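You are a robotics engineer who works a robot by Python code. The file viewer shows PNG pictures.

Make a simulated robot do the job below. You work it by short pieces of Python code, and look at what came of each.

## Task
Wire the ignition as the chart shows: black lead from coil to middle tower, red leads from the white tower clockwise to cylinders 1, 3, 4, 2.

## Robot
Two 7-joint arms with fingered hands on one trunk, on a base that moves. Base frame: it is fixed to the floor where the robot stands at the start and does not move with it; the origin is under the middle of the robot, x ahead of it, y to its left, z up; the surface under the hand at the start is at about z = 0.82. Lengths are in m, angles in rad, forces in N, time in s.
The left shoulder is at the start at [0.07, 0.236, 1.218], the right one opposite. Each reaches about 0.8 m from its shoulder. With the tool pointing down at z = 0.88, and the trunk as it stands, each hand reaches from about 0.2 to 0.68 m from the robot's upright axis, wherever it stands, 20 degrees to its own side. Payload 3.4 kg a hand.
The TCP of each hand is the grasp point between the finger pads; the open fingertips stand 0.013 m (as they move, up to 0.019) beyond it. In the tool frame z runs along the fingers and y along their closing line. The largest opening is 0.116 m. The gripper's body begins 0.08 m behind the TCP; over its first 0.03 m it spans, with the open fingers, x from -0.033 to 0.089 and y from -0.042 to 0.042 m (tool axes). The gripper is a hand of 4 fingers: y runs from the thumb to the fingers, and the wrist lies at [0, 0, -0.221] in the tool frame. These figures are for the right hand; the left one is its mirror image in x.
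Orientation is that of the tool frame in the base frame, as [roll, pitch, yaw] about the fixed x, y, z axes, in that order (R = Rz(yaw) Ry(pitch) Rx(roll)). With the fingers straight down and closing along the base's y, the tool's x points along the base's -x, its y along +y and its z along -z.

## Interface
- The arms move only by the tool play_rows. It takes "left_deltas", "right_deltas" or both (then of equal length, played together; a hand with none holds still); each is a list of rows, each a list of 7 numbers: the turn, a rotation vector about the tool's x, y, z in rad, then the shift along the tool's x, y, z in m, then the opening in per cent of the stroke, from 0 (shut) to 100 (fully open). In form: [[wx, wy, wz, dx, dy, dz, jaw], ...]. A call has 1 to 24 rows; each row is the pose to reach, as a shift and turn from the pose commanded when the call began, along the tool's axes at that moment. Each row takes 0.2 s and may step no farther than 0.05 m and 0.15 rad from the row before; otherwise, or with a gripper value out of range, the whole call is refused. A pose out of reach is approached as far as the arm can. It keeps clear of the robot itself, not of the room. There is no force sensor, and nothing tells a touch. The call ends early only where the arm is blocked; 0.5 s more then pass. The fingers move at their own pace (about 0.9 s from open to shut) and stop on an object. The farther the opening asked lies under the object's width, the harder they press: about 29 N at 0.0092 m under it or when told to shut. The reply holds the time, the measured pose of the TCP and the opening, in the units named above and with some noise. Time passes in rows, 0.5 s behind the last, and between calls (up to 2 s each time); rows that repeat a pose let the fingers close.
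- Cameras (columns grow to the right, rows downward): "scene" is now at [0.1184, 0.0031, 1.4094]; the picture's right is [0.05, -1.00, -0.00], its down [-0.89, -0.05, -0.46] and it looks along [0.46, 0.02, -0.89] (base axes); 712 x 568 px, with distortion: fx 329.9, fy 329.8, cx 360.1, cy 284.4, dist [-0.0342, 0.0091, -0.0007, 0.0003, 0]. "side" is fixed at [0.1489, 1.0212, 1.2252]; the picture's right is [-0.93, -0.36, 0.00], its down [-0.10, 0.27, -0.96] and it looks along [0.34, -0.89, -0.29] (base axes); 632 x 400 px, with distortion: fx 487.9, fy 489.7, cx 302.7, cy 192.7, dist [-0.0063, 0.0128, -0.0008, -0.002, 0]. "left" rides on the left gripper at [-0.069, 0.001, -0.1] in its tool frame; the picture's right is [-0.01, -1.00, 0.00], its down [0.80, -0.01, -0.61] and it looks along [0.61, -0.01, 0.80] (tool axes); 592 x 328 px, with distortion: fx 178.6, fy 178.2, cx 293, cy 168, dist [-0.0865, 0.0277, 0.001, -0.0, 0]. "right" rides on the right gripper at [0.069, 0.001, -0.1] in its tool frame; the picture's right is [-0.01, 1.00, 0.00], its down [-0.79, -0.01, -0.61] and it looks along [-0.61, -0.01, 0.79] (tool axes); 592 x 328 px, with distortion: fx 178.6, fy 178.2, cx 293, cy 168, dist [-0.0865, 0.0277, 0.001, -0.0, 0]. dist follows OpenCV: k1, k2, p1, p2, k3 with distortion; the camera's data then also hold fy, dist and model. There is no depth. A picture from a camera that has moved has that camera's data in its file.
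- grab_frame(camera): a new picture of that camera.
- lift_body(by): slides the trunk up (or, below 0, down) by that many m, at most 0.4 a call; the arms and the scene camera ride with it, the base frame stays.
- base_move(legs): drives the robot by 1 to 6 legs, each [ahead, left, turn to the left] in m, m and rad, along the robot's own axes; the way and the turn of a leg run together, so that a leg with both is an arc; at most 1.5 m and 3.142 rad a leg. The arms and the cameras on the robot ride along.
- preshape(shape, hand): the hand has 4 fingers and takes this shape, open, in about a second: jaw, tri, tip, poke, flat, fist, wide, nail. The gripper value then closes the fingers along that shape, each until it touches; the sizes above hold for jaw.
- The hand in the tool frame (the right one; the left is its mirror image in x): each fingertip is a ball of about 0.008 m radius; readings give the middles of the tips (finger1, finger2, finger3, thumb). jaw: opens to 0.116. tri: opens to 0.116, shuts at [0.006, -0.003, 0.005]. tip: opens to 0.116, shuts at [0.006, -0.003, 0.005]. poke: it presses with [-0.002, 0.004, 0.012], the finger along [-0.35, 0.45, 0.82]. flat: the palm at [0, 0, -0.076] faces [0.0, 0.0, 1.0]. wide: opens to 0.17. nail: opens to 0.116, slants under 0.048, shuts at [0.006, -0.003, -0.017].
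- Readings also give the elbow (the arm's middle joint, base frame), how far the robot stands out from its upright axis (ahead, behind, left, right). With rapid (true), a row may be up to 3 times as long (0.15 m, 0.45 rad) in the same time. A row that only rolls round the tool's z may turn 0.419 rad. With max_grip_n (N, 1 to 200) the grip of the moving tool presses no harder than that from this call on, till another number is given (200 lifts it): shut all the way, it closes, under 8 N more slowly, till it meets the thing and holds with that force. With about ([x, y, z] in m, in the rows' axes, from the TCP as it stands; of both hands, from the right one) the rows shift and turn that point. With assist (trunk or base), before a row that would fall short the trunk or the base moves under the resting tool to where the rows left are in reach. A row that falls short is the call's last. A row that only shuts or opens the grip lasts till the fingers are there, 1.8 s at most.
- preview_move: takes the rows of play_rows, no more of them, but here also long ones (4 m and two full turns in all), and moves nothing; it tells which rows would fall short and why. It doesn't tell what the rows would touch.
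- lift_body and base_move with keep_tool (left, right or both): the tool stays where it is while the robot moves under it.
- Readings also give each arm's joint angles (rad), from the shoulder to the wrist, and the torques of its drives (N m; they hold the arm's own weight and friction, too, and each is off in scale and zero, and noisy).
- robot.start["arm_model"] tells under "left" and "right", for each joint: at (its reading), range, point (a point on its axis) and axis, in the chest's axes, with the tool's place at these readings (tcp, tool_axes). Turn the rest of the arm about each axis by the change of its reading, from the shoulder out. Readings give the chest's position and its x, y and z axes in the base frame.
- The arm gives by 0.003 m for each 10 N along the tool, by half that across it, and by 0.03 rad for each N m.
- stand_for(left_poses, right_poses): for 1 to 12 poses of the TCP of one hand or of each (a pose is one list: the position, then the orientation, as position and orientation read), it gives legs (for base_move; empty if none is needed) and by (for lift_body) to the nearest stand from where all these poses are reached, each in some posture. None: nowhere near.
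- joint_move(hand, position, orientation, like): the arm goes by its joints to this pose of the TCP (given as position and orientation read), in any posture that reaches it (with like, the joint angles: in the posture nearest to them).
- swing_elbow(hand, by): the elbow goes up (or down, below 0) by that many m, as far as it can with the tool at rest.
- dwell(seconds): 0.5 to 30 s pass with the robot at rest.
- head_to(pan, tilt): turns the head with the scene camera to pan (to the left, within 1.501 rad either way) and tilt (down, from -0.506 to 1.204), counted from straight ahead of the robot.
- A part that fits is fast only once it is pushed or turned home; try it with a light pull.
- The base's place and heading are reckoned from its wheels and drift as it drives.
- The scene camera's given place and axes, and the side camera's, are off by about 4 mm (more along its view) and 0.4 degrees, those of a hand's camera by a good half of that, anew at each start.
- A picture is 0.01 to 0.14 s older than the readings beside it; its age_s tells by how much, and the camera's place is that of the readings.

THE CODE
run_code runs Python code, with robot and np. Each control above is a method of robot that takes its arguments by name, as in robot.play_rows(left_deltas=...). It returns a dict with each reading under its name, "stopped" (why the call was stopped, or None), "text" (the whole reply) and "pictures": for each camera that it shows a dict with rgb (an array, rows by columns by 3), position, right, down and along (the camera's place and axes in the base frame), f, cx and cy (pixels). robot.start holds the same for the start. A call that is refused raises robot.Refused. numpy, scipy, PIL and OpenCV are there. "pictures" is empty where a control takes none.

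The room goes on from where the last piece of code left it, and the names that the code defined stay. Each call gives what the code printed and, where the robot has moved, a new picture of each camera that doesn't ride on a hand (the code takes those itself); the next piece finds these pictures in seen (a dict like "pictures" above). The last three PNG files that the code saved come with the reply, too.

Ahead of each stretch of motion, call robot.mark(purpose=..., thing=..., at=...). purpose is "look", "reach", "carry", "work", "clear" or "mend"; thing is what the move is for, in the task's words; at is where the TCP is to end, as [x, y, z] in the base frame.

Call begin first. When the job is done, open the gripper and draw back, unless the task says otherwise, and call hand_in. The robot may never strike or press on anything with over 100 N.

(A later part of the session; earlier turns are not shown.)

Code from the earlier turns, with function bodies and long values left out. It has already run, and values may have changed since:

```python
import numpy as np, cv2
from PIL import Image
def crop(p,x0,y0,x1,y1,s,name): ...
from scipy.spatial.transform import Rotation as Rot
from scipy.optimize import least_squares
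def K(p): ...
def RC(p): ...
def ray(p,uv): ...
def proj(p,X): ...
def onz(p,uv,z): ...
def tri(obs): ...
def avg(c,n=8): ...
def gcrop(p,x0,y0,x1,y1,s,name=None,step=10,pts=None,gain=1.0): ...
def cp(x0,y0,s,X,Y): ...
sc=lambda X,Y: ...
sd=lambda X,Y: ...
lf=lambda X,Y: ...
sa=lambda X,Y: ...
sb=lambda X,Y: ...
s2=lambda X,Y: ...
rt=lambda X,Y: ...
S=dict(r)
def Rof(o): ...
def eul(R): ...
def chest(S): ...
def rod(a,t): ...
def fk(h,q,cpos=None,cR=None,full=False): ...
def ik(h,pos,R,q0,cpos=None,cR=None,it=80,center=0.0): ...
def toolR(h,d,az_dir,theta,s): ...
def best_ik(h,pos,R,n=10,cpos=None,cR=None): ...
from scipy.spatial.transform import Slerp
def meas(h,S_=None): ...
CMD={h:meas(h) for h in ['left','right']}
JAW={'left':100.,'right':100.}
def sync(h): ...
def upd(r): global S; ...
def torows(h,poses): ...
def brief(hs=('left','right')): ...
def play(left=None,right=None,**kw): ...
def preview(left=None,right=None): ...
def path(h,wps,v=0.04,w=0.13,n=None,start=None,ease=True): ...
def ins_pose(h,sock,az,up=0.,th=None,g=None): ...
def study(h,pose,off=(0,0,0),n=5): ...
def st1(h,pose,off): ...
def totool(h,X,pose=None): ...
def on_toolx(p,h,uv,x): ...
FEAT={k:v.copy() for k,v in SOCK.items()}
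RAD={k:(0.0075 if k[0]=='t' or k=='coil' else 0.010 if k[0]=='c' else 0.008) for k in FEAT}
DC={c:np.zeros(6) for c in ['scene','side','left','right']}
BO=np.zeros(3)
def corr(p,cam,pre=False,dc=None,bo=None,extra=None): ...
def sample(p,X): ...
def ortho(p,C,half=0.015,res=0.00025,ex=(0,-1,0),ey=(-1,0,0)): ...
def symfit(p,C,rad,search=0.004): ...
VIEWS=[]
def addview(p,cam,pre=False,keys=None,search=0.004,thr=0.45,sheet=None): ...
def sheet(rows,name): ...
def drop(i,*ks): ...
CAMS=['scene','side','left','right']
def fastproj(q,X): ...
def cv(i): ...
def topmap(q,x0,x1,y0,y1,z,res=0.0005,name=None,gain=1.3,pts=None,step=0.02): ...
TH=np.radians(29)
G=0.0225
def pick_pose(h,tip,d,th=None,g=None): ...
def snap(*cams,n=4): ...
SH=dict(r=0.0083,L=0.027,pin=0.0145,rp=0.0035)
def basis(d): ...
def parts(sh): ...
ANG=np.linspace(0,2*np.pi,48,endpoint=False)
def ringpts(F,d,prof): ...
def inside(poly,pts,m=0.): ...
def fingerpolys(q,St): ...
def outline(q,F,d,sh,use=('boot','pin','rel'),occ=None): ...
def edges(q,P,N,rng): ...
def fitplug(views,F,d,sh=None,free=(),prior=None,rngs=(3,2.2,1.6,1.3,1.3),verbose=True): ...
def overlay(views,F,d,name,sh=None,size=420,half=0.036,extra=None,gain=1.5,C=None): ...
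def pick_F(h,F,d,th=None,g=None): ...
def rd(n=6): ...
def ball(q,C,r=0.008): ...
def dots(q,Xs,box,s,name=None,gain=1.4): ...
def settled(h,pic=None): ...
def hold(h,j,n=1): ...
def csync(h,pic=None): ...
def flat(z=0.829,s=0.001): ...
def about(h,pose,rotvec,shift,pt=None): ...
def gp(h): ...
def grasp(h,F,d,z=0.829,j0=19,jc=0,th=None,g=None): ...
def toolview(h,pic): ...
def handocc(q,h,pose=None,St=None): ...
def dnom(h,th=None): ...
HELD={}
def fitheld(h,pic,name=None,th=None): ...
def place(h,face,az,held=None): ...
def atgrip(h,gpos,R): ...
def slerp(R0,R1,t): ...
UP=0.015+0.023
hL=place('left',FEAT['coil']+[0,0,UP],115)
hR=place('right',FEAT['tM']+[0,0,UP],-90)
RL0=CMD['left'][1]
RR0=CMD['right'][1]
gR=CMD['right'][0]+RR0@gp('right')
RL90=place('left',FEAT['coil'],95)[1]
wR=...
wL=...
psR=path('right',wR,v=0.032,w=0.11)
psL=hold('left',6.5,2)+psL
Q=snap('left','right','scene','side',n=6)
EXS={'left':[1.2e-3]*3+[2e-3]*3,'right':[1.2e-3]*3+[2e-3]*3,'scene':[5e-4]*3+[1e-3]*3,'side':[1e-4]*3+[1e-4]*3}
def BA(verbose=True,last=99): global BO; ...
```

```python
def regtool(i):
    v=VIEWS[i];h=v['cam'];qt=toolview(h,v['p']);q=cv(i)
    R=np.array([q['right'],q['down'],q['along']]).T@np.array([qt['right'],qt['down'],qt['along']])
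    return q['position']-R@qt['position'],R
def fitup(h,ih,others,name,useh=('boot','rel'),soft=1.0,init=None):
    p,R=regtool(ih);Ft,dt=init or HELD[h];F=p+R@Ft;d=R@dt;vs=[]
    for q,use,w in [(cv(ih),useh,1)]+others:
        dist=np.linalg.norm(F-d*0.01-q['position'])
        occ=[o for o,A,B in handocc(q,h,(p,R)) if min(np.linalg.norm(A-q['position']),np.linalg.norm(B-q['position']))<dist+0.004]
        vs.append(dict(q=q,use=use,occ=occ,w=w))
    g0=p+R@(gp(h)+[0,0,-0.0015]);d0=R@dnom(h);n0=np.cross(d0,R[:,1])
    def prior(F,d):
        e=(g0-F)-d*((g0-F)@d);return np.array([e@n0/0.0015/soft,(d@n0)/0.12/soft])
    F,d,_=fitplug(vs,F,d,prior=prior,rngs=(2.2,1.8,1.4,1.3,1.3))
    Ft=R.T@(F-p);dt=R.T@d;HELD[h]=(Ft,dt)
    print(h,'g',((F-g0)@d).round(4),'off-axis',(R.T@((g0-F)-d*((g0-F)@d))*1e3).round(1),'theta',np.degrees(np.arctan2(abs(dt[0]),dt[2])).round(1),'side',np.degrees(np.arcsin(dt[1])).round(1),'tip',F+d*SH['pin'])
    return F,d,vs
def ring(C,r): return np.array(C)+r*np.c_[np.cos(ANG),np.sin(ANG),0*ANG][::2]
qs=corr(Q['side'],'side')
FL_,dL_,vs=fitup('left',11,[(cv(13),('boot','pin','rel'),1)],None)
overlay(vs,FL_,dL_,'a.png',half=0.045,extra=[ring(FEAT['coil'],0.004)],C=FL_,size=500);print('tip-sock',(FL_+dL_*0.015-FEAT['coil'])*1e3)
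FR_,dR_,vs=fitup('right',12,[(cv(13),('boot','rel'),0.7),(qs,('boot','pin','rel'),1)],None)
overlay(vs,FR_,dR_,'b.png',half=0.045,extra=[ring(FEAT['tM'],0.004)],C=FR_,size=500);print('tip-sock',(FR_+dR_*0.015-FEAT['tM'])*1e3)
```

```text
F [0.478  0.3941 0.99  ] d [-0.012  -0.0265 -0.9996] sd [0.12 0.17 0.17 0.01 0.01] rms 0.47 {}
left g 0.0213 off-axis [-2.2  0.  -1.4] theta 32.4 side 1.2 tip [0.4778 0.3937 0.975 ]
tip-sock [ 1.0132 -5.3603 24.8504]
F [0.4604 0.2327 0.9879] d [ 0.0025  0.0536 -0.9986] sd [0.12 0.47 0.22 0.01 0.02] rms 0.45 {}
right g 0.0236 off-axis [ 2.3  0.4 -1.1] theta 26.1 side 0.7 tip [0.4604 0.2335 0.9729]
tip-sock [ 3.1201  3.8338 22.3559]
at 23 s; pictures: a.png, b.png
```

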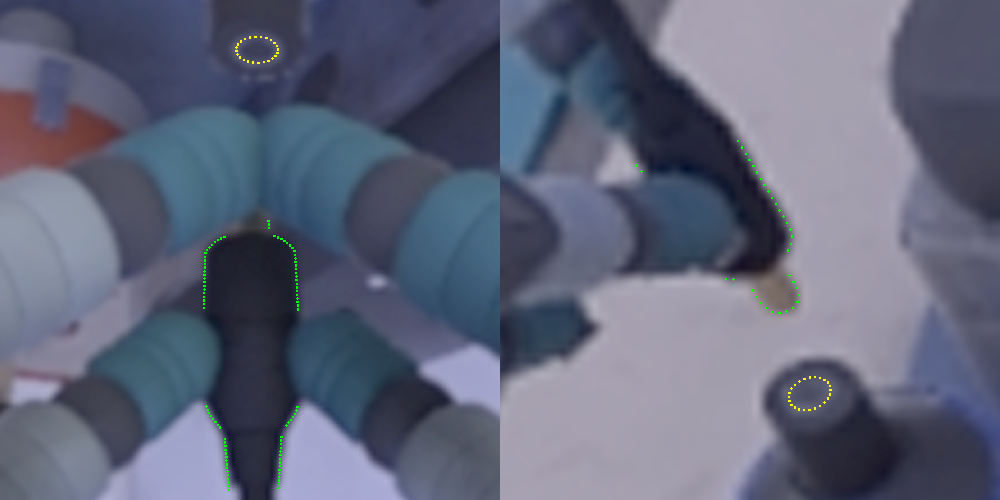

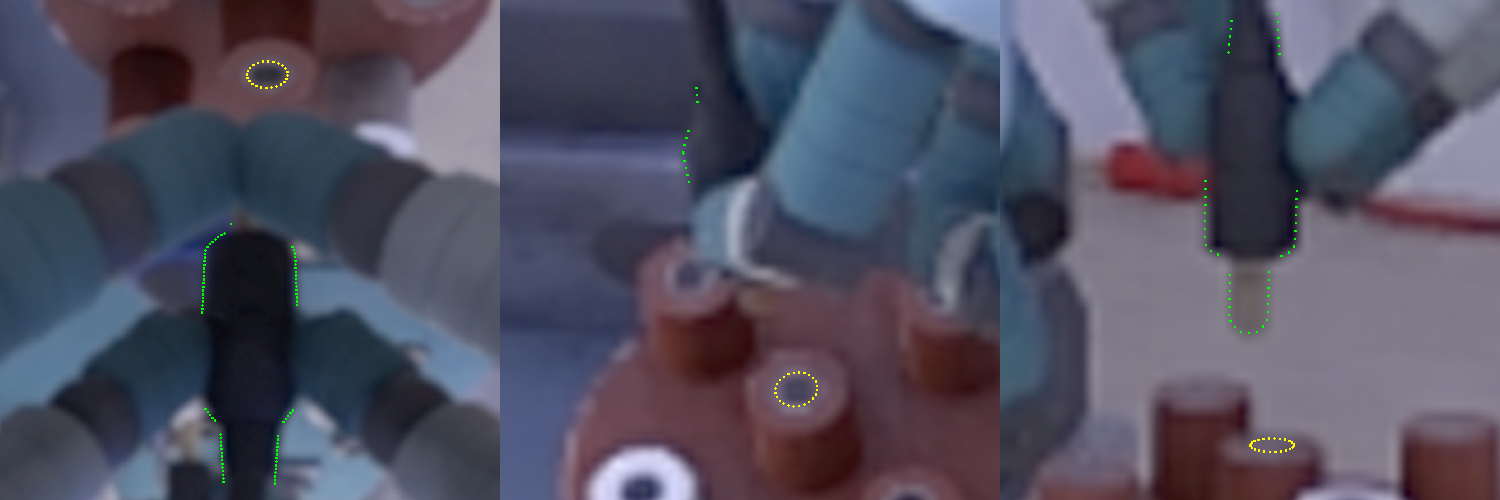

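```python
CMD['left']=regtool(11);CMD['right']=regtool(12)
HELD_R=HELD['right']
tL=place('left',FEAT['coil']+[0,0,0.019],115);tR=place('right',FEAT['tM']+[0,0,0.019],-90)
for h,t in (('left',tL),('right',tR)): print(h,(t[0]-CMD[h][0])*1e3,Rot.from_matrix(t[1]@CMD[h][1].T).as_rotvec())
r=play(left=path('left',[(*tL,6.5)],n=4)+[(*tL,6.5)],right=path('right',[(*tR,6.5)],n=4));brief()
def look(hs,keysH,keysS,name='c.png'):
    global Q
    Q=snap(*hs,'scene','side',n=6);rows=[];idx={}
    for h in hs: idx[h]=len(VIEWS);rows.append(addview(Q[h],h,keys=keysH[h],search=0.003))
    idx['scene']=len(VIEWS);rows.append(addview(Q['scene'],'scene',keys=keysS,search=0.002))
    sheet([sum(rows,[])],name);return idx
def register(i):
    v=VIEWS[i];ks=list(v['obs'])
    def res(e):
        q=corr(v['p'],v['cam'],v['pre'],extra=e*1e-3);out=[e*1e-3/np.array(EXS[v['cam']])]
        if ks:
            w=np.array([0.5 if k[0]=='s' else 0.15 for k in ks])[:,None]
            out.append(((fastproj(q,np.array([FEAT[k] for k in ks]))-np.array([v['obs'][k] for k in ks]))/w).ravel())
        return np.concatenate(out)
    sol=least_squares(res,np.zeros(6),loss='soft_l1',f_scale=2);v['ex']=sol.x*1e-3
    print(i,v['cam'],'ex',sol.x.round(1),{k:np.abs(x).max().round(1) for k,x in zip(ks,sol.fun[6:].reshape(-1,2))})
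I=look(['left','right'],{'left':['sBL','sFL'],'right':['t4','t2','c3','c2']},['c1','tW','t2','sFL','sFR'])
for i in I.values(): register(i)
qs=corr(Q['side'],'side')
FL_,dL_,vs=fitup('left',I['left'],[(cv(I['scene']),('boot','pin','rel'),1)],None)
overlay(vs,FL_,dL_,'a.png',half=0.04,extra=[ring(FEAT['coil'],0.004)],C=FL_,size=500);print('tip-sock',(FL_+dL_*0.015-FEAT['coil'])*1e3)
FR_,dR_,vs=fitup('right',I['right'],[(cv(I['scene']),('boot','rel','pin'),0.7),(qs,('boot','pin','rel'),1)],None)
for v in vs: v['occ']=None
overlay(vs,FR_,dR_,'b.png',half=0.04,extra=[ring(FEAT['tM'],0.004)],C=FR_,size=500);print('tip-sock',(FR_+dR_*0.015-FEAT['tM'])*1e3)
```

```text
left [ -0.7476   4.8642 -20.4557] [ 0.0263 -0.0124 -0.0333]
right [ -3.0776  -2.0692 -17.1776] [-0.0536  0.0025 -0.0019]
left p [0.4685 0.4207 0.9833] err mm [-0.1  3.  -0.4] rot [-0.002 -0.002  0.004] gap 0.0119 q [1.88, 1.466, -2.04, 1.864, -1.15, 1.009, 0.632] elb [0.127, 0.614, 1.2205]
right p [0.4552 0.2081 0.9881] err mm [-3.2 -0.4  0.1] rot [0.005 0.001 0.002] gap 0.0118 q [1.576, 0.276, -1.67, 1.566, -1.419, 1.031, 1.211] elb [0.3404, -0.175, 1.2151]
t 24.8 chest [0.0038, 0.1105, 1.2177] stopped None
14 left ex [-0.9 -0.2  0.7 -0.1 -1.  -0.4] {'sBL': np.float64(0.5)}
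15 right ex [-1.2 -0.5 -0.6 -0.7  0.5  0.1] {'t4': np.float64(0.4), 't2': np.float64(0.3), 'c3': np.float64(0.5), 'c2': np.float64(0.8)}
16 scene ex [-0.   0.  -0.  -0.  -0.1 -0.1] {'c1': np.float64(0.1), 'tW': np.float64(0.3), 't2': np.float64(0.4), 'sFL': np.float64(0.2), 'sFR': np.float64(0.1)}
F [0.4779 0.4004 0.9685] d [ 0.0021  0.0002 -1.    ] sd [0.16 0.26 0.21 0.02 0.01] rms 0.64 {}
left g 0.0218 off-axis [-2.9  0.  -1.9] theta 32.6 side 1.3 tip [0.478  0.4004 0.9535]
tip-sock [1.1692 1.3274 3.3531]
F [0.4557 0.2294 0.9701] d [-0.0017  0.0251 -0.9997] sd [0.12 0.46 0.2  0.01 0.02] rms 0.48 {}
right g 0.0237 off-axis [ 2.5  0.4 -1.2] theta 25.0 side 0.8 tip [0.4557 0.2298 0.9551]
tip-sock [-1.6192  0.1285  4.5745]
at 25 s; pictures: scene, side, c.png, a.png, b.png
```

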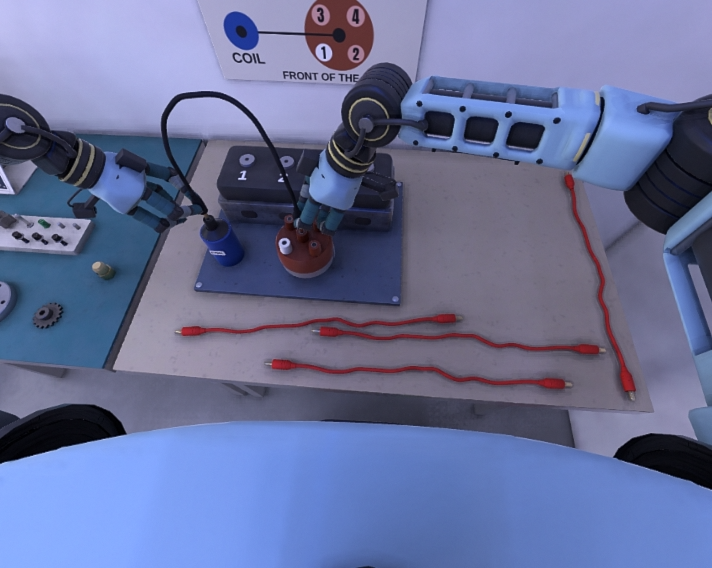

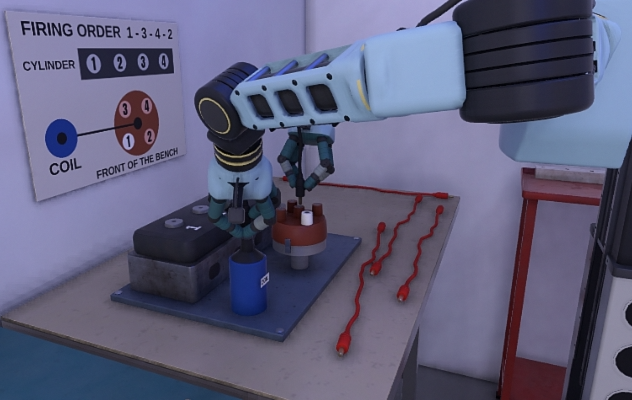

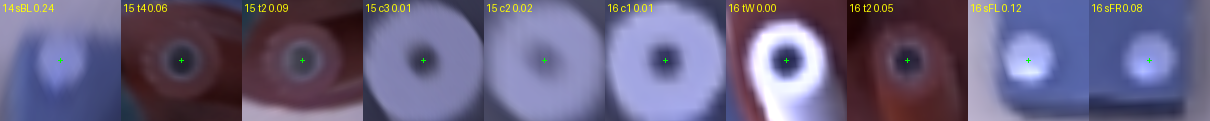

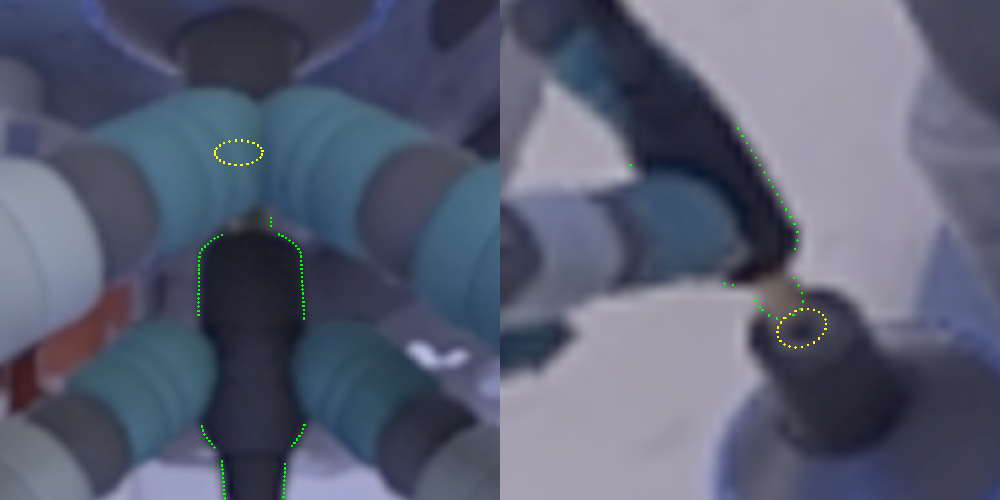

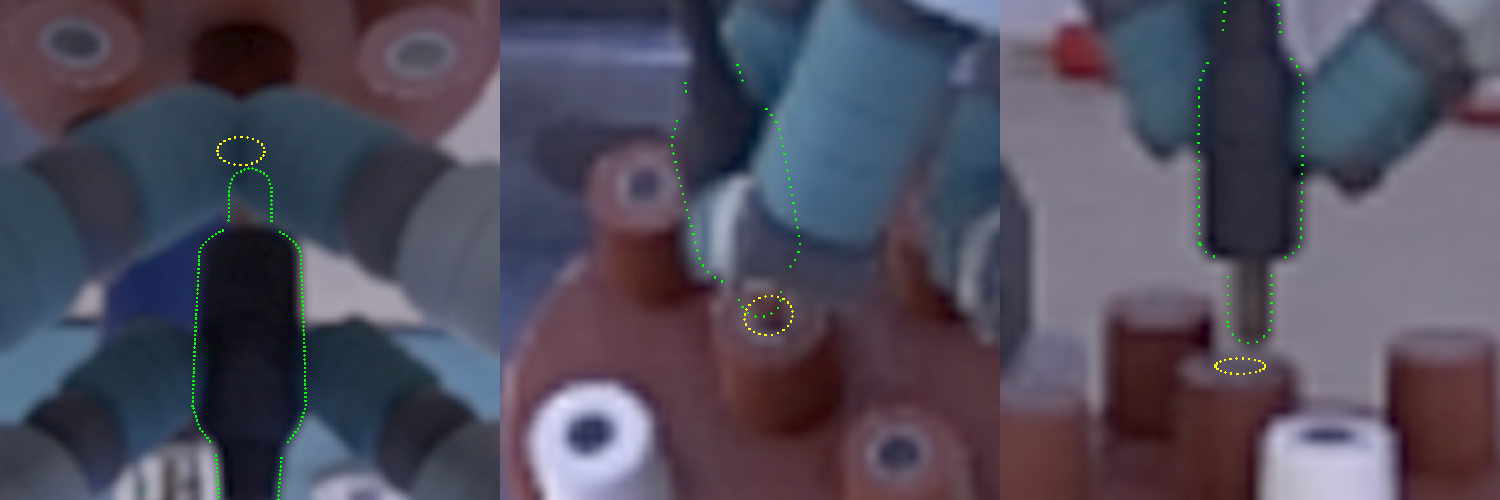

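```python
def push(h,i,key,over=0.0015,step=0.004,rot=False,az=None):
    CMD[h]=regtool(i);p,R=CMD[h];Ft,dt=HELD[h];F=p+R@Ft;d=R@dt;tip=F+d*SH['pin'];e=FEAT[key]-tip
    p1=p+[e[0],e[1],0];dz=FEAT[key][2]-F[2]-over
    # keep the last bit of the tip's way straight over the hole
    ps=[(p1+[0,0,min(0,e[2]+0.003)],R,JAW[h]),(p1+[0,0,min(0,e[2]+0.0015)],R,JAW[h])]
    z0=ps[-1][0][2]-p[2];n=int(np.ceil((z0-dz)/step))
    lat=(FEAT[key]-F-e)[:2]*0.5
    for k in range(1,n+1): ps.append((p1+[lat[0]*k/n,lat[1]*k/n,z0+(dz-z0)*k/n],R,JAW[h]))
    return ps+[ps[-1]]
robot.mark(purpose="work",thing="black lead's plug into the coil",at=place('left',FEAT['coil'],115)[0].tolist())
tq0=np.array(S['left_joint torques'])
r=play(left=push('left',I['left'],'coil'));brief(['left']);print(S['left_fingertips'],np.array(S['left_joint torques'])-tq0)
I=look(['left','right'],{'left':['sBL'],'right':['t4','t2','c3','c2']},['c1','tW','t2','sFL','sFR'])
for i in I.values(): register(i)
print('tool-cmd',(regtool(I['left'])[0]-CMD['left'][0])*1e3)
FL_,dL_,vs=fitup('left',I['left'],[(cv(I['scene']),('boot','rel'),1)],None)
overlay(vs+[dict(q=corr(Q['side'],'side'))],FL_,dL_,'a.png',half=0.04,extra=[ring(FEAT['coil'],0.004)],C=FL_,size=500);print('face-sock',(FL_-FEAT['coil'])*1e3)
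```

```text
left p [0.4652 0.4198 0.9687] err mm [-3.   1.4  5.1] rot [-0.002 -0.006 -0.006] gap 0.012 q [1.834, 1.457, -2.058, 1.852, -1.145, 0.951, 0.588] elb [0.1327, 0.6117, 1.2259]
t 26.4 chest [0.0025, 0.1099, 1.2221] stopped None
[[-0.0185, 0.0051, 0.0015], [0.0191, 0.0122, 0.0033], [0.0191, -0.0137, 0.0035], [-0.0191, -0.0066, 0.0012]] [-6.45 -0.19 -5.28  0.27 -0.74  1.44 -0.07]
17 left ex [-0.1 -0.   0.1  0.  -0.1 -0.1] {'sBL': np.float64(0.1)}
18 right ex [-2.4  0.2 -0.7 -0.7  0.2 -0.2] {'t4': np.float64(0.5), 't2': np.float64(0.5), 'c3': np.float64(0.3), 'c2': np.float64(0.6)}
19 scene ex [ 0.   0.  -0.1  0.  -0.1 -0. ] {'c1': np.float64(0.2), 'tW': np.float64(0.4), 't2': np.float64(0.5), 'sFL': np.float64(0.2), 'sFR': np.float64(0.1)}
tool-cmd [-0.3972 -0.1094  4.0541]
F [0.4767 0.3994 0.9546] d [ 0.0302 -0.0148 -0.9994] sd [0.19 0.36 0.22 0.02 0.01] rms 0.55 {}
left g 0.02 off-axis [-2.3  0.3 -1.4] theta 31.5 side 0.6 tip [0.4772 0.3992 0.9396]
face-sock [-0.0634  0.3683  4.5042]
at 27 s; pictures: scene, side, c.png, a.png
```

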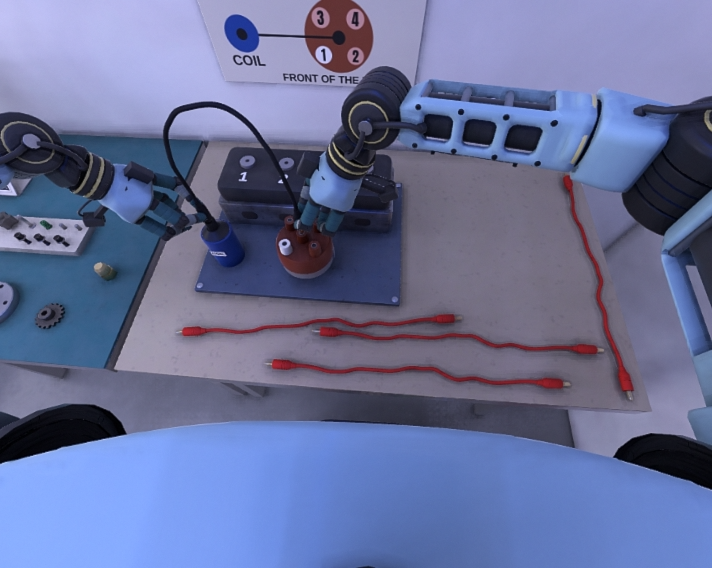

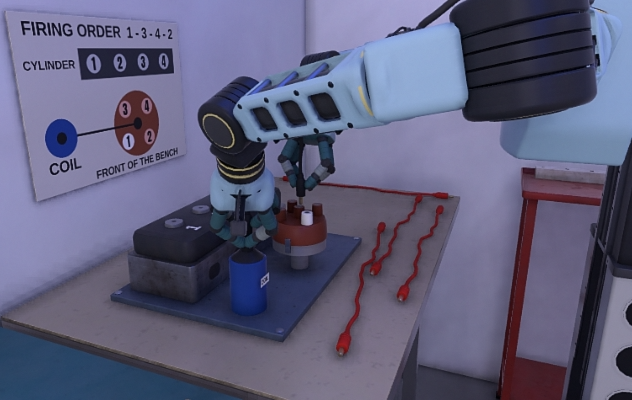

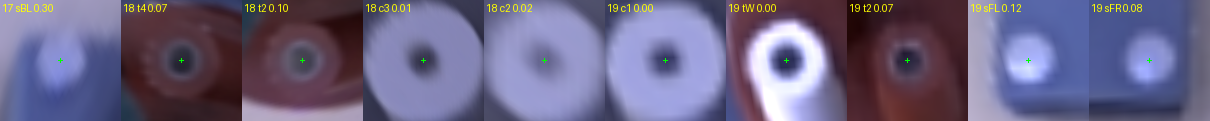

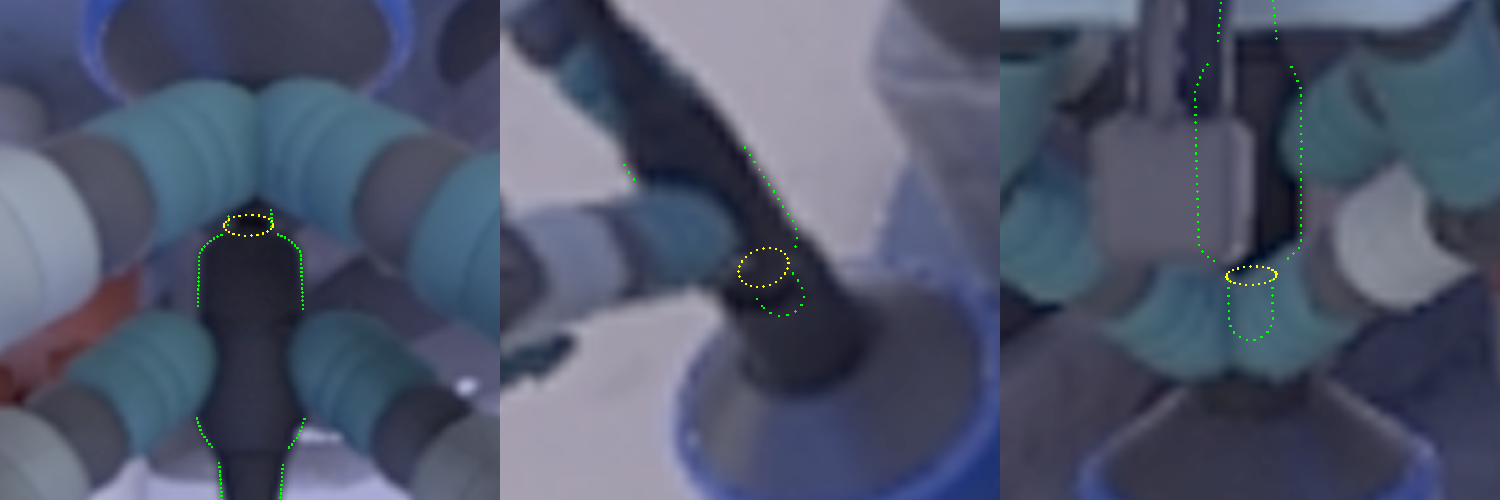

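```python
def force(h,dtq,St=None):
    St=St or S
    p,R,pts,axs=fk(h,St[h+'_joint angles'],full=True);g=p+R@gp(h)
    J=np.cross(axs,g-pts);w=np.array([.5,.7,.7,.8,2,2,1])
    f=np.linalg.lstsq(J*w[:,None],-np.array(dtq)*w,rcond=None)[0];return f.round(1),(J@f+dtq).round(2)
print(force('left',np.array(S['left_joint torques'])-tq0))
ims=[gcrop(VIEWS[i]['p'],265,130,320,215,9,gain=2.2,step=5) for i in (11,14,17)]
Image.fromarray(np.hstack(ims)).save('a.png')
ims=[gcrop(VIEWS[i]['p'],185,190,230,240,11,gain=2.2,step=5) for i in (13,16,19)]
Image.fromarray(np.hstack(ims)).save('b.png')
```

```text
(array([ 1.9,  1.5, 12.9]), array([-0.8 , -0.01,  0.2 , -0.35,  0.14,  0.  , -0.02]))
at 27 s; pictures: a.png, b.png
```

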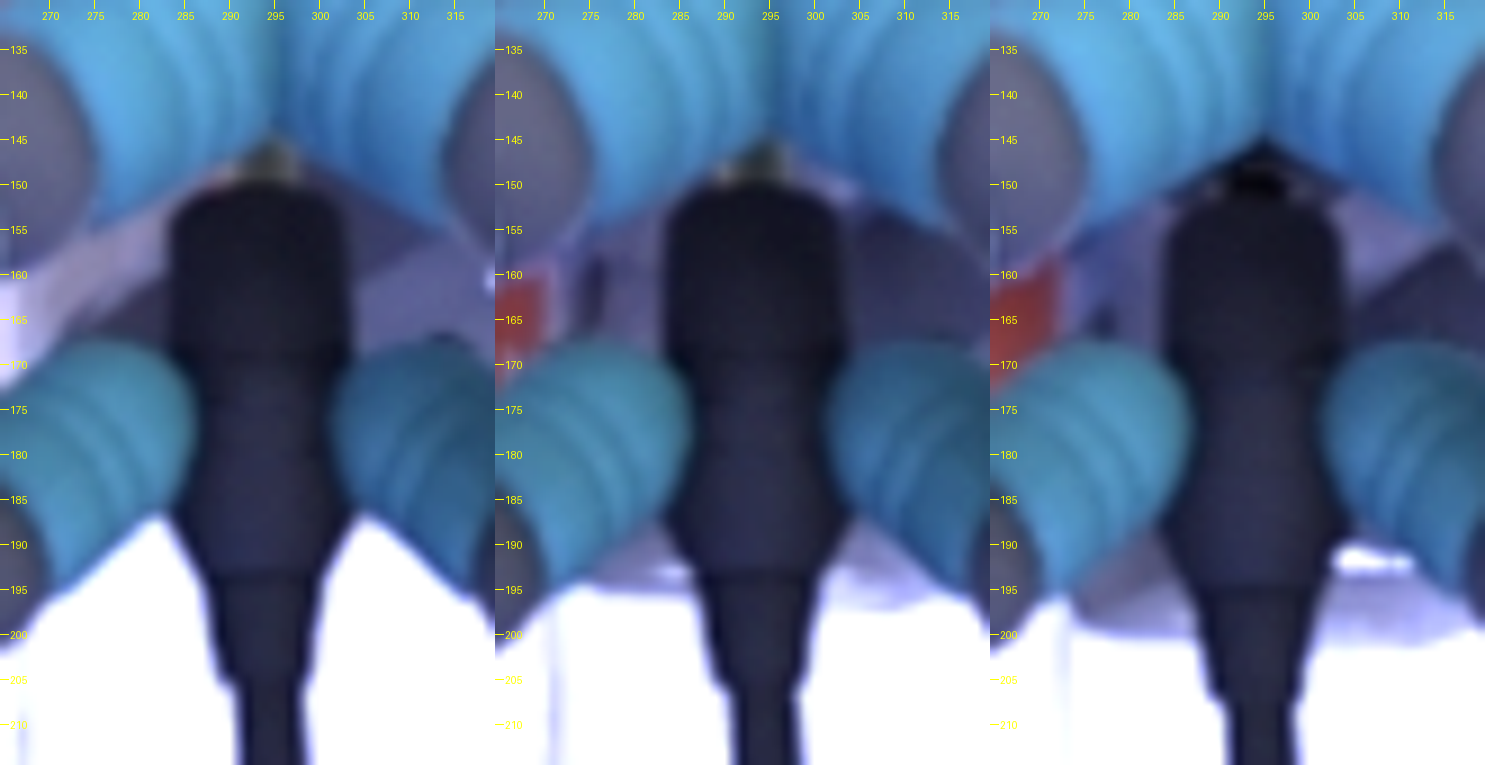

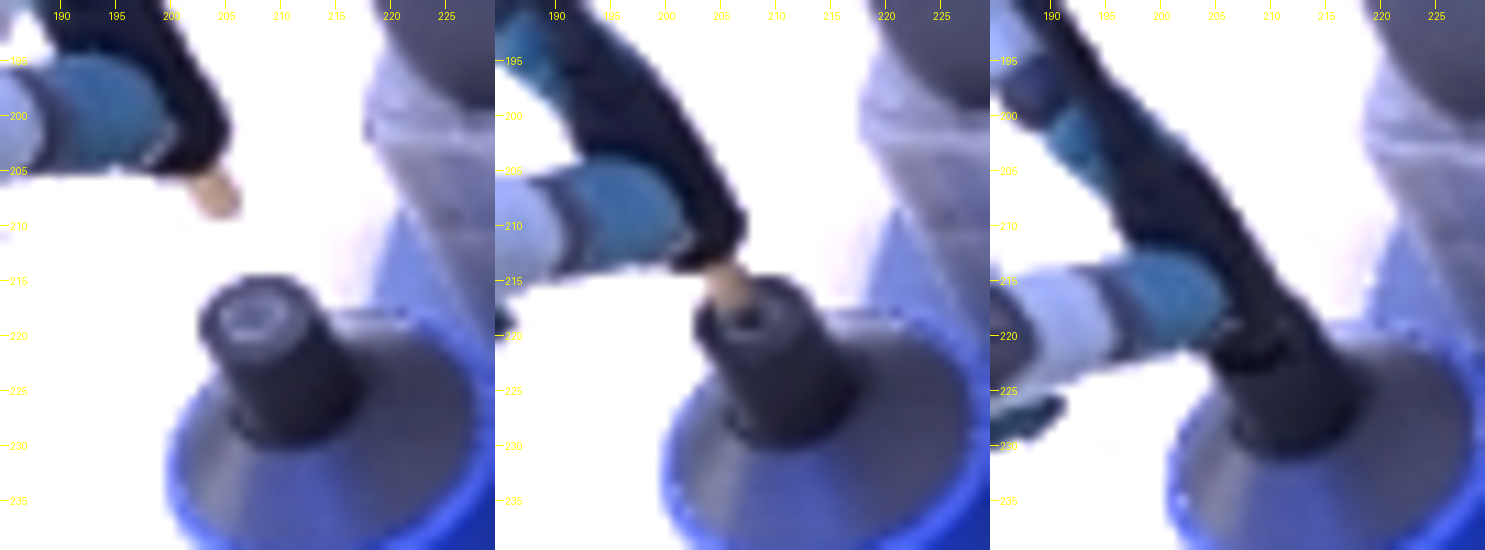

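```python
p,R=CMD['left']
r=play(left=[(p,R,0)]+[(p+[0,0,-z],R,0) for z in (0.002,0.004,0.004)]);brief(['left']);print(S['left_fingertips'],force('left',np.array(S['left_joint torques'])-tq0))
I=look(['left','right'],{'left':['sBL'],'right':['t4','t2','c3','c2']},['c1','tW','t2','sFL','sFR'])
for i in I.values(): register(i)
print('tool-cmd',(regtool(I['left'])[0]-CMD['left'][0])*1e3)
FL_,dL_,vs=fitup('left',I['left'],[(cv(I['scene']),('boot','rel'),1)],None)
print('face-sock',(FL_-FEAT['coil'])*1e3)
ims=[gcrop(VIEWS[i]['p'],265,130,320,215,9,gain=2.2,step=5) for i in (14,17,I['left'])]
Image.fromarray(np.hstack(ims)).save('a.png')
ims=[gcrop(VIEWS[i]['p'],185,190,230,240,11,gain=2.2,step=5) for i in (16,19,I['scene'])]
Image.fromarray(np.hstack(ims)).save('b.png')
```

```text
left p [0.4666 0.4198 0.9633] err mm [-1.6  1.4  3.7] rot [-0.004 -0.005 -0.007] gap 0.0126 q [1.822, 1.452, -2.061, 1.847, -1.141, 0.937, 0.581] elb [0.131, 0.6155, 1.2214]
t 32.5 chest [0.0027, 0.1104, 1.2219] stopped None
[[-0.0192, 0.0038, 0.0002], [0.0191, 0.0122, 0.0033], [0.0186, -0.0128, 0.0034], [-0.0188, -0.0051, 0.001]] (array([ 0.4,  2. , 12.3]), array([-0.1 ,  0.22,  0.  ,  0.16, -0.01, -0.04, -0.  ]))
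20 left ex [-0.5  0.1  0.5 -0.2 -0.6 -0.1] {'sBL': np.float64(0.3)}
21 right ex [-2.5  0.1 -0.8 -0.8  0.4 -0.2] {'t4': np.float64(0.6), 't2': np.float64(0.3), 'c3': np.float64(0.4), 'c2': np.float64(0.8)}
22 scene ex [-0.  -0.  -0.  -0.  -0.  -0.1] {'c1': np.float64(0.1), 'tW': np.float64(0.5), 't2': np.float64(0.5), 'sFL': np.float64(0.2), 'sFR': np.float64(0.1)}
tool-cmd [-0.3532 -0.1356  3.0394]
F [0.477  0.3985 0.9504] d [ 0.03   -0.0205 -0.9993] sd [0.27 0.53 0.27 0.04 0.02] rms 0.61 {}
left g 0.0193 off-axis [-2.9  0.2 -1.8] theta 31.1 side 0.6 tip [0.4774 0.3982 0.9354]
face-sock [ 0.1504 -0.4838  0.2679]
at 44 s; pictures: scene, side, c.png, a.png, b.png
```

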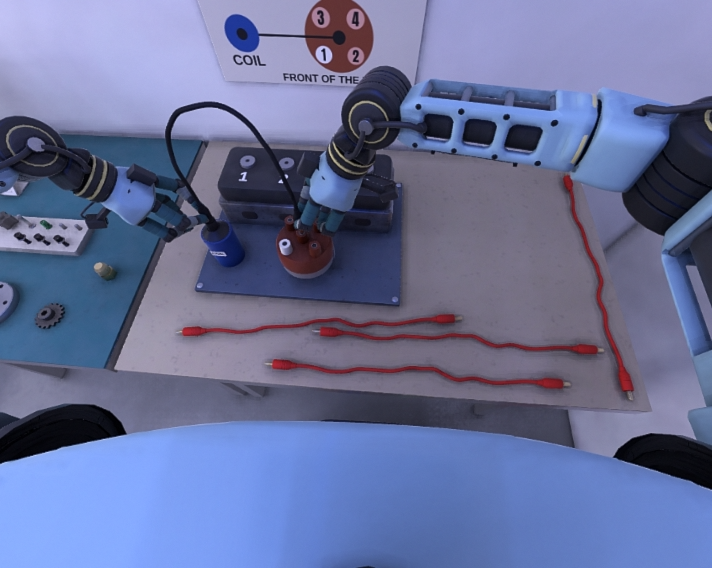

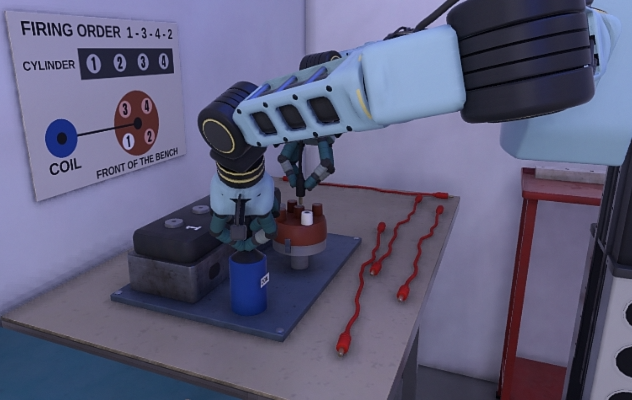

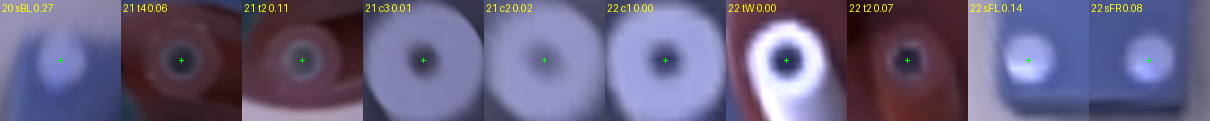

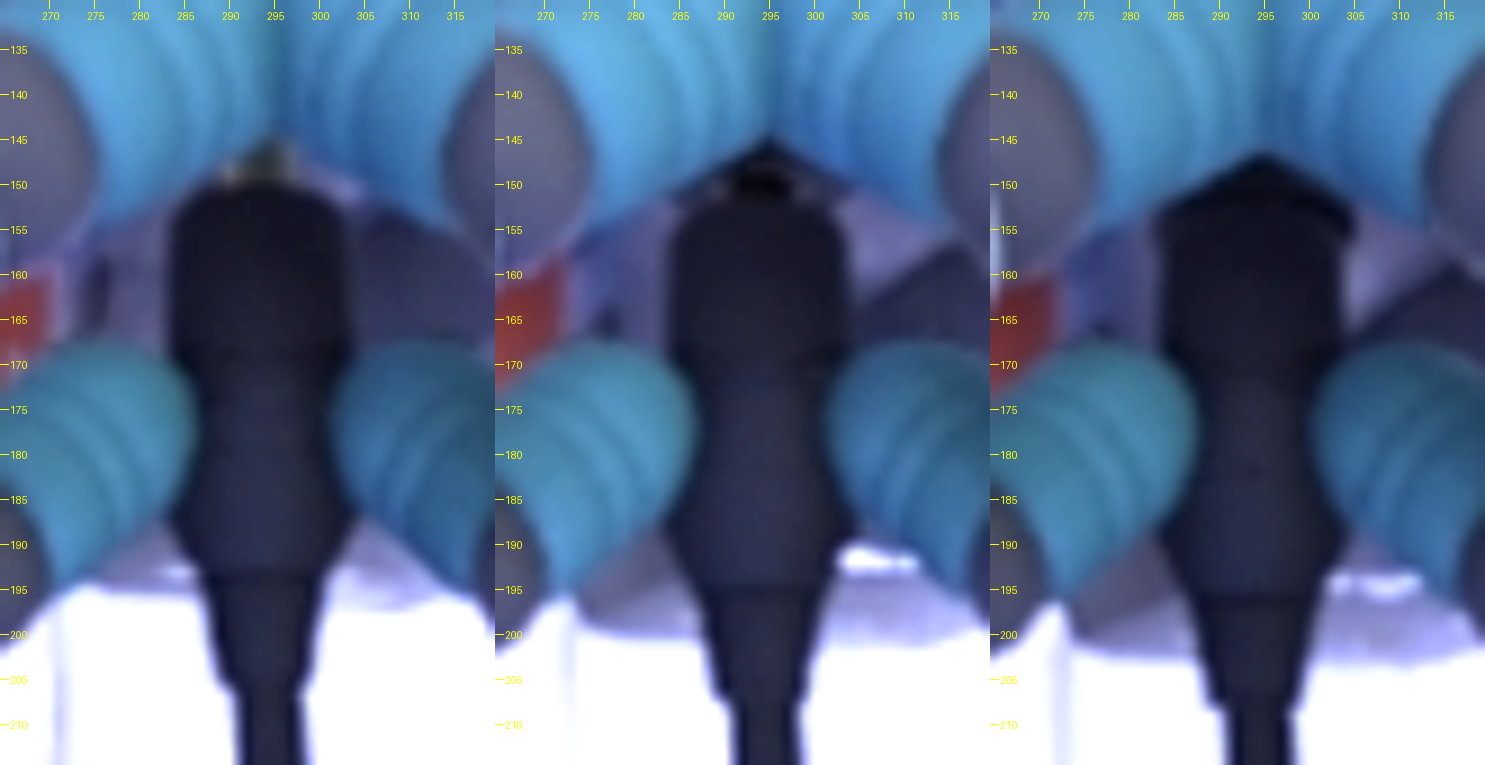

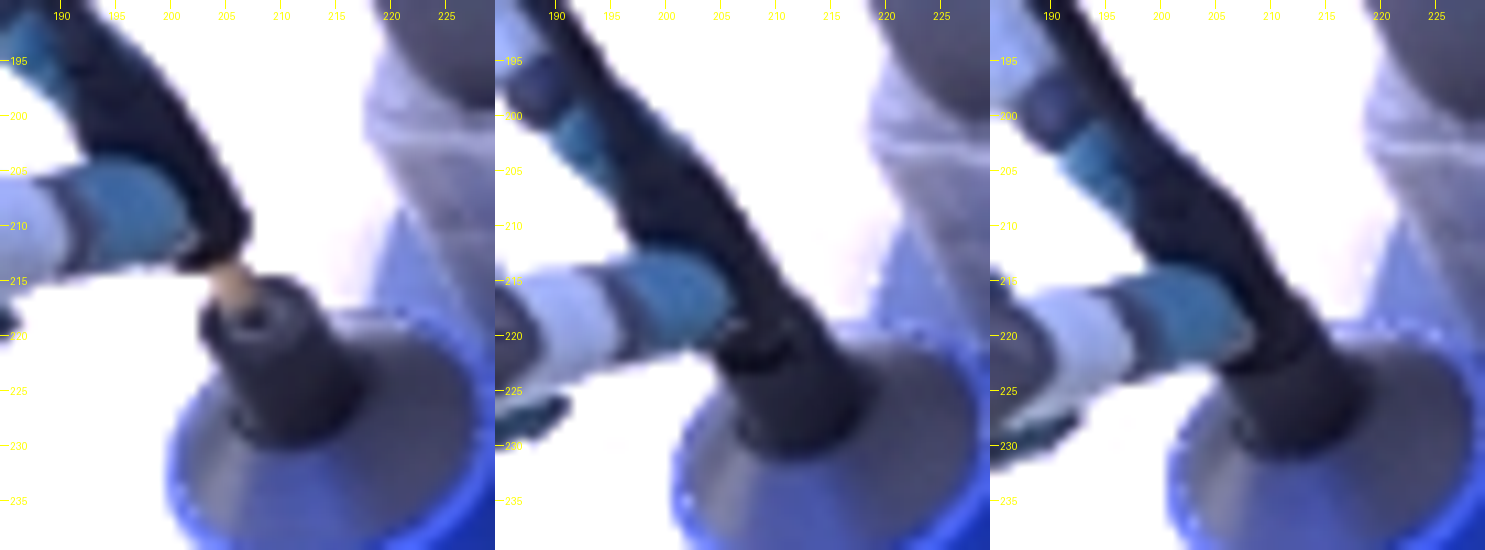

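```python
def look(hs,keysH,keysS,name='c.png',n=2):
    global Q
    Q=snap(*hs,'scene','side',n=n);rows=[];idx={}
    for h in hs: idx[h]=len(VIEWS);rows.append(addview(Q[h],h,keys=keysH[h],search=0.003))
    idx['scene']=len(VIEWS);rows.append(addview(Q['scene'],'scene',keys=keysS,search=0.002))
    if name: sheet([sum(rows,[])],name)
    for i in idx.values(): register(i)
    return idx
z_seat=regtool(I['left'])[0][2]
p,R=CMD['left']
r=play(left=[(p+[0,0,z],R,0) for z in (0.0028,0.0050,0.0050)]);brief(['left']);print(force('left',np.array(S['left_joint torques'])-tq0))
I=look(['left','right'],{'left':['sBL'],'right':['t4','t2','c3','c2']},['c1','tW','t2','sFL','sFR'],None)
print('tool-cmd',(regtool(I['left'])[0]-CMD['left'][0])*1e3,'rise',(regtool(I['left'])[0][2]-z_seat)*1e3)
FL_,dL_,vs=fitup('left',I['left'],[(cv(I['scene']),('boot','rel'),1)],None)
print('face-sock',(FL_-FEAT['coil'])*1e3)
ims=[gcrop(VIEWS[i]['p'],265,130,320,215,9,gain=2.2,step=5) for i in (17,20,I['left'])]
Image.fromarray(np.hstack(ims)).save('a.png')
FR_,dR_,vs=fitup('right',I['right'],[(cv(I['scene']),('boot','rel','pin'),0.7),(corr(Q['side'],'side'),('boot','pin','rel'),1)],None)
for v in vs: v['occ']=None
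overlay(vs,FR_,dR_,'b.png',half=0.04,extra=[ring(FEAT['tM'],0.004)],C=FR_,size=500);print('tip-sock',(FR_+dR_*0.015-FEAT['tM'])*1e3)
```

```text
left p [0.4663 0.4193 0.9638] err mm [-1.9  0.9 -0.8] rot [ 0.005  0.001 -0.005] gap 0.0125 q [1.826, 1.452, -2.058, 1.85, -1.15, 0.948, 0.592] elb [0.131, 0.6155, 1.2214]
t 46.2 chest [0.0034, 0.11, 1.2221] stopped None
(array([-0.2,  0.5,  2. ]), array([ 0.19, -0.18,  0.08,  0.05, -0.07,  0.04,  0.01]))
23 left ex [-0.9  0.5  1.1 -0.6 -1.2  0.1] {'sBL': np.float64(0.5)}
24 right ex [-1.4 -0.2 -1.2 -0.7 -0.4 -0.3] {'t4': np.float64(0.3), 't2': np.float64(0.2), 'c3': np.float64(0.5), 'c2': np.float64(0.9)}
25 scene ex [ 0.   0.1 -0.1 -0.1 -0.1  0.1] {'c1': np.float64(0.2), 'tW': np.float64(0.7), 't2': np.float64(0.9), 'sFL': np.float64(0.1), 'sFR': np.float64(0.1)}
tool-cmd [-0.0107  0.4736 -1.5857] rise 0.37492043526121677
F [0.4772 0.399  0.9502] d [ 0.02   -0.0093 -0.9998] sd [0.27 0.55 0.26 0.04 0.02] rms 0.62 {}
left g 0.0196 off-axis [-3.2  0.2 -1.9] theta 31.4 side 0.7 tip [0.4775 0.3989 0.9352]
face-sock [ 0.3565 -0.0276  0.0932]
F [0.4558 0.229  0.9704] d [ 0.0048  0.0183 -0.9998] sd [0.13 0.51 0.23 0.01 0.02] rms 0.5 {}
right g 0.0237 off-axis [ 2.4  0.3 -1.1] theta 25.4 side 0.4 tip [0.4559 0.2292 0.9554]
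tip-sock [-1.3895 -0.4397  4.8691]
at 50 s; pictures: scene, side, a.png, b.png
```

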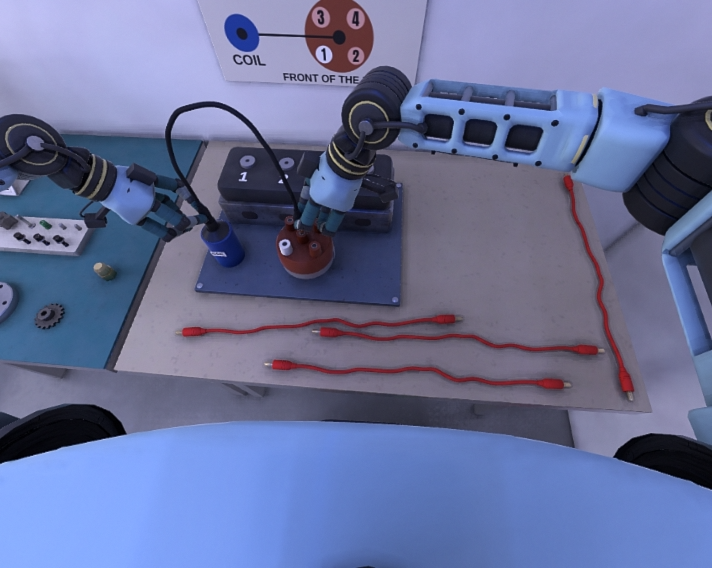

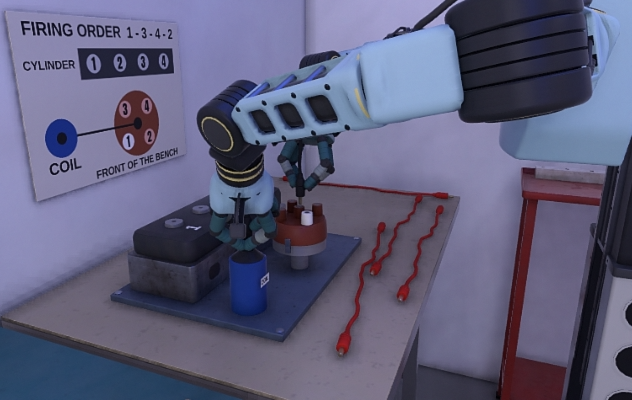

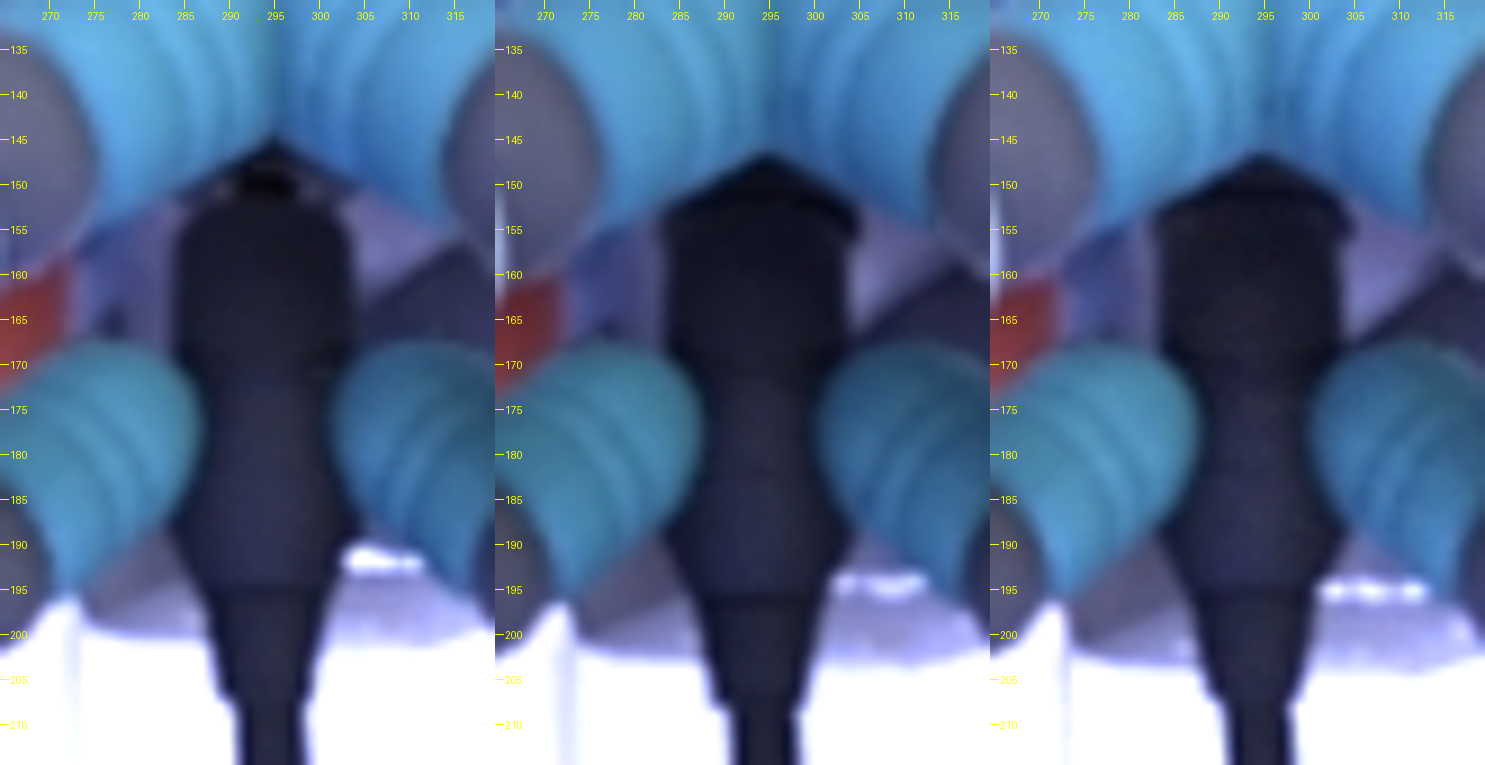

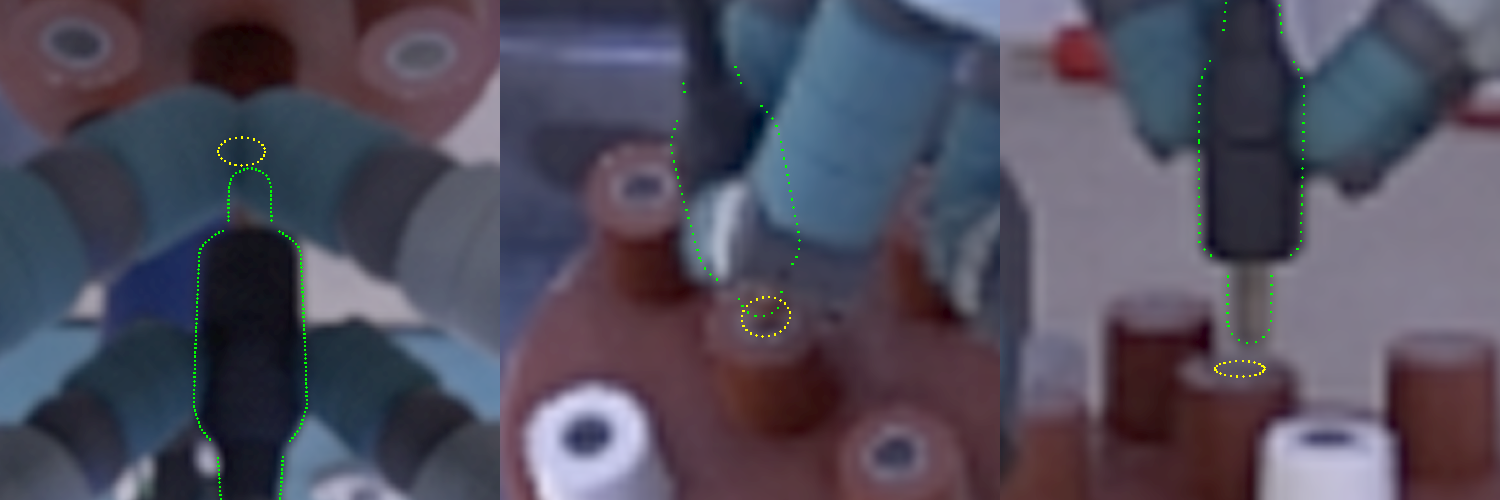

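```python
robot.mark(purpose="work",thing="black lead's plug into the middle tower",at=place('right',FEAT['tM'],-90)[0].tolist())
tq0=np.array(S['right_joint torques']);JAW['right']=0
ps=push('right',I['right'],'tM',over=0.0055)
p,R=CMD['left']
r=play(left=[(p+[0,0,-0.001],R,28)],right=ps);brief(['right']);print(S['right_fingertips'],force('right',np.array(S['right_joint torques'])-tq0))
I=look(['right'],{'right':['t4','t2','c3','c2']},['c1','tW','sFL','sFR'],None,n=1)
print('tool-cmd',(regtool(I['right'])[0]-CMD['right'][0])*1e3)
FR_,dR_,vs=fitup('right',I['right'],[(cv(I['scene']),('boot','rel'),0.7),(corr(Q['side'],'side'),('boot','rel'),1)],None)
overlay(vs,FR_,dR_,'b.png',half=0.04,extra=[ring(FEAT['tM'],0.004)],C=FR_,size=500);print('face-sock',(FR_-FEAT['tM'])*1e3)
```

```text
right p [0.4578 0.2066 0.9698] err mm [-0.5 -1.4  6.3] rot [ 0.015 -0.002  0.001] gap 0.0122 q [1.531, 0.274, -1.689, 1.543, -1.445, 0.986, 1.183] elb [0.341, -0.1726, 1.2079]
t 53.3 chest [0.0003, 0.109, 1.222] stopped None
[[0.0187, 0.003, -0.0003], [-0.0184, 0.0129, 0.0031], [-0.0189, -0.0116, 0.0043], [0.0187, -0.0058, 0.0008]] (array([-2.4, -0.9, 14.1]), array([-0.23, -0.18,  0.44,  0.52, -0.29,  0.08, -0.09]))
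26 right ex [-0.8 -0.4 -0.8 -0.3 -1.   0.3] {'c3': np.float64(0.2), 'c2': np.float64(0.2)}
27 scene ex [-0.1  0.  -0.  -0.1 -0.1 -0.1] {'c1': np.float64(0.0), 'tW': np.float64(0.2), 'sFL': np.float64(0.2), 'sFR': np.float64(0.1)}
tool-cmd [-0.026 -0.892  7.485]
F [0.4569 0.2305 0.9536] d [-0.0003  0.0538 -0.9986] sd [0.12 0.63 0.29 0.01 0.02] rms 0.39 {}
right g 0.023 off-axis [ 3.4  0.2 -1.5] theta 24.2 side 1.0 tip [0.4569 0.2313 0.9386]
face-sock [-0.3686  0.8086  3.0866]
at 55 s; pictures: scene, side, b.png
```

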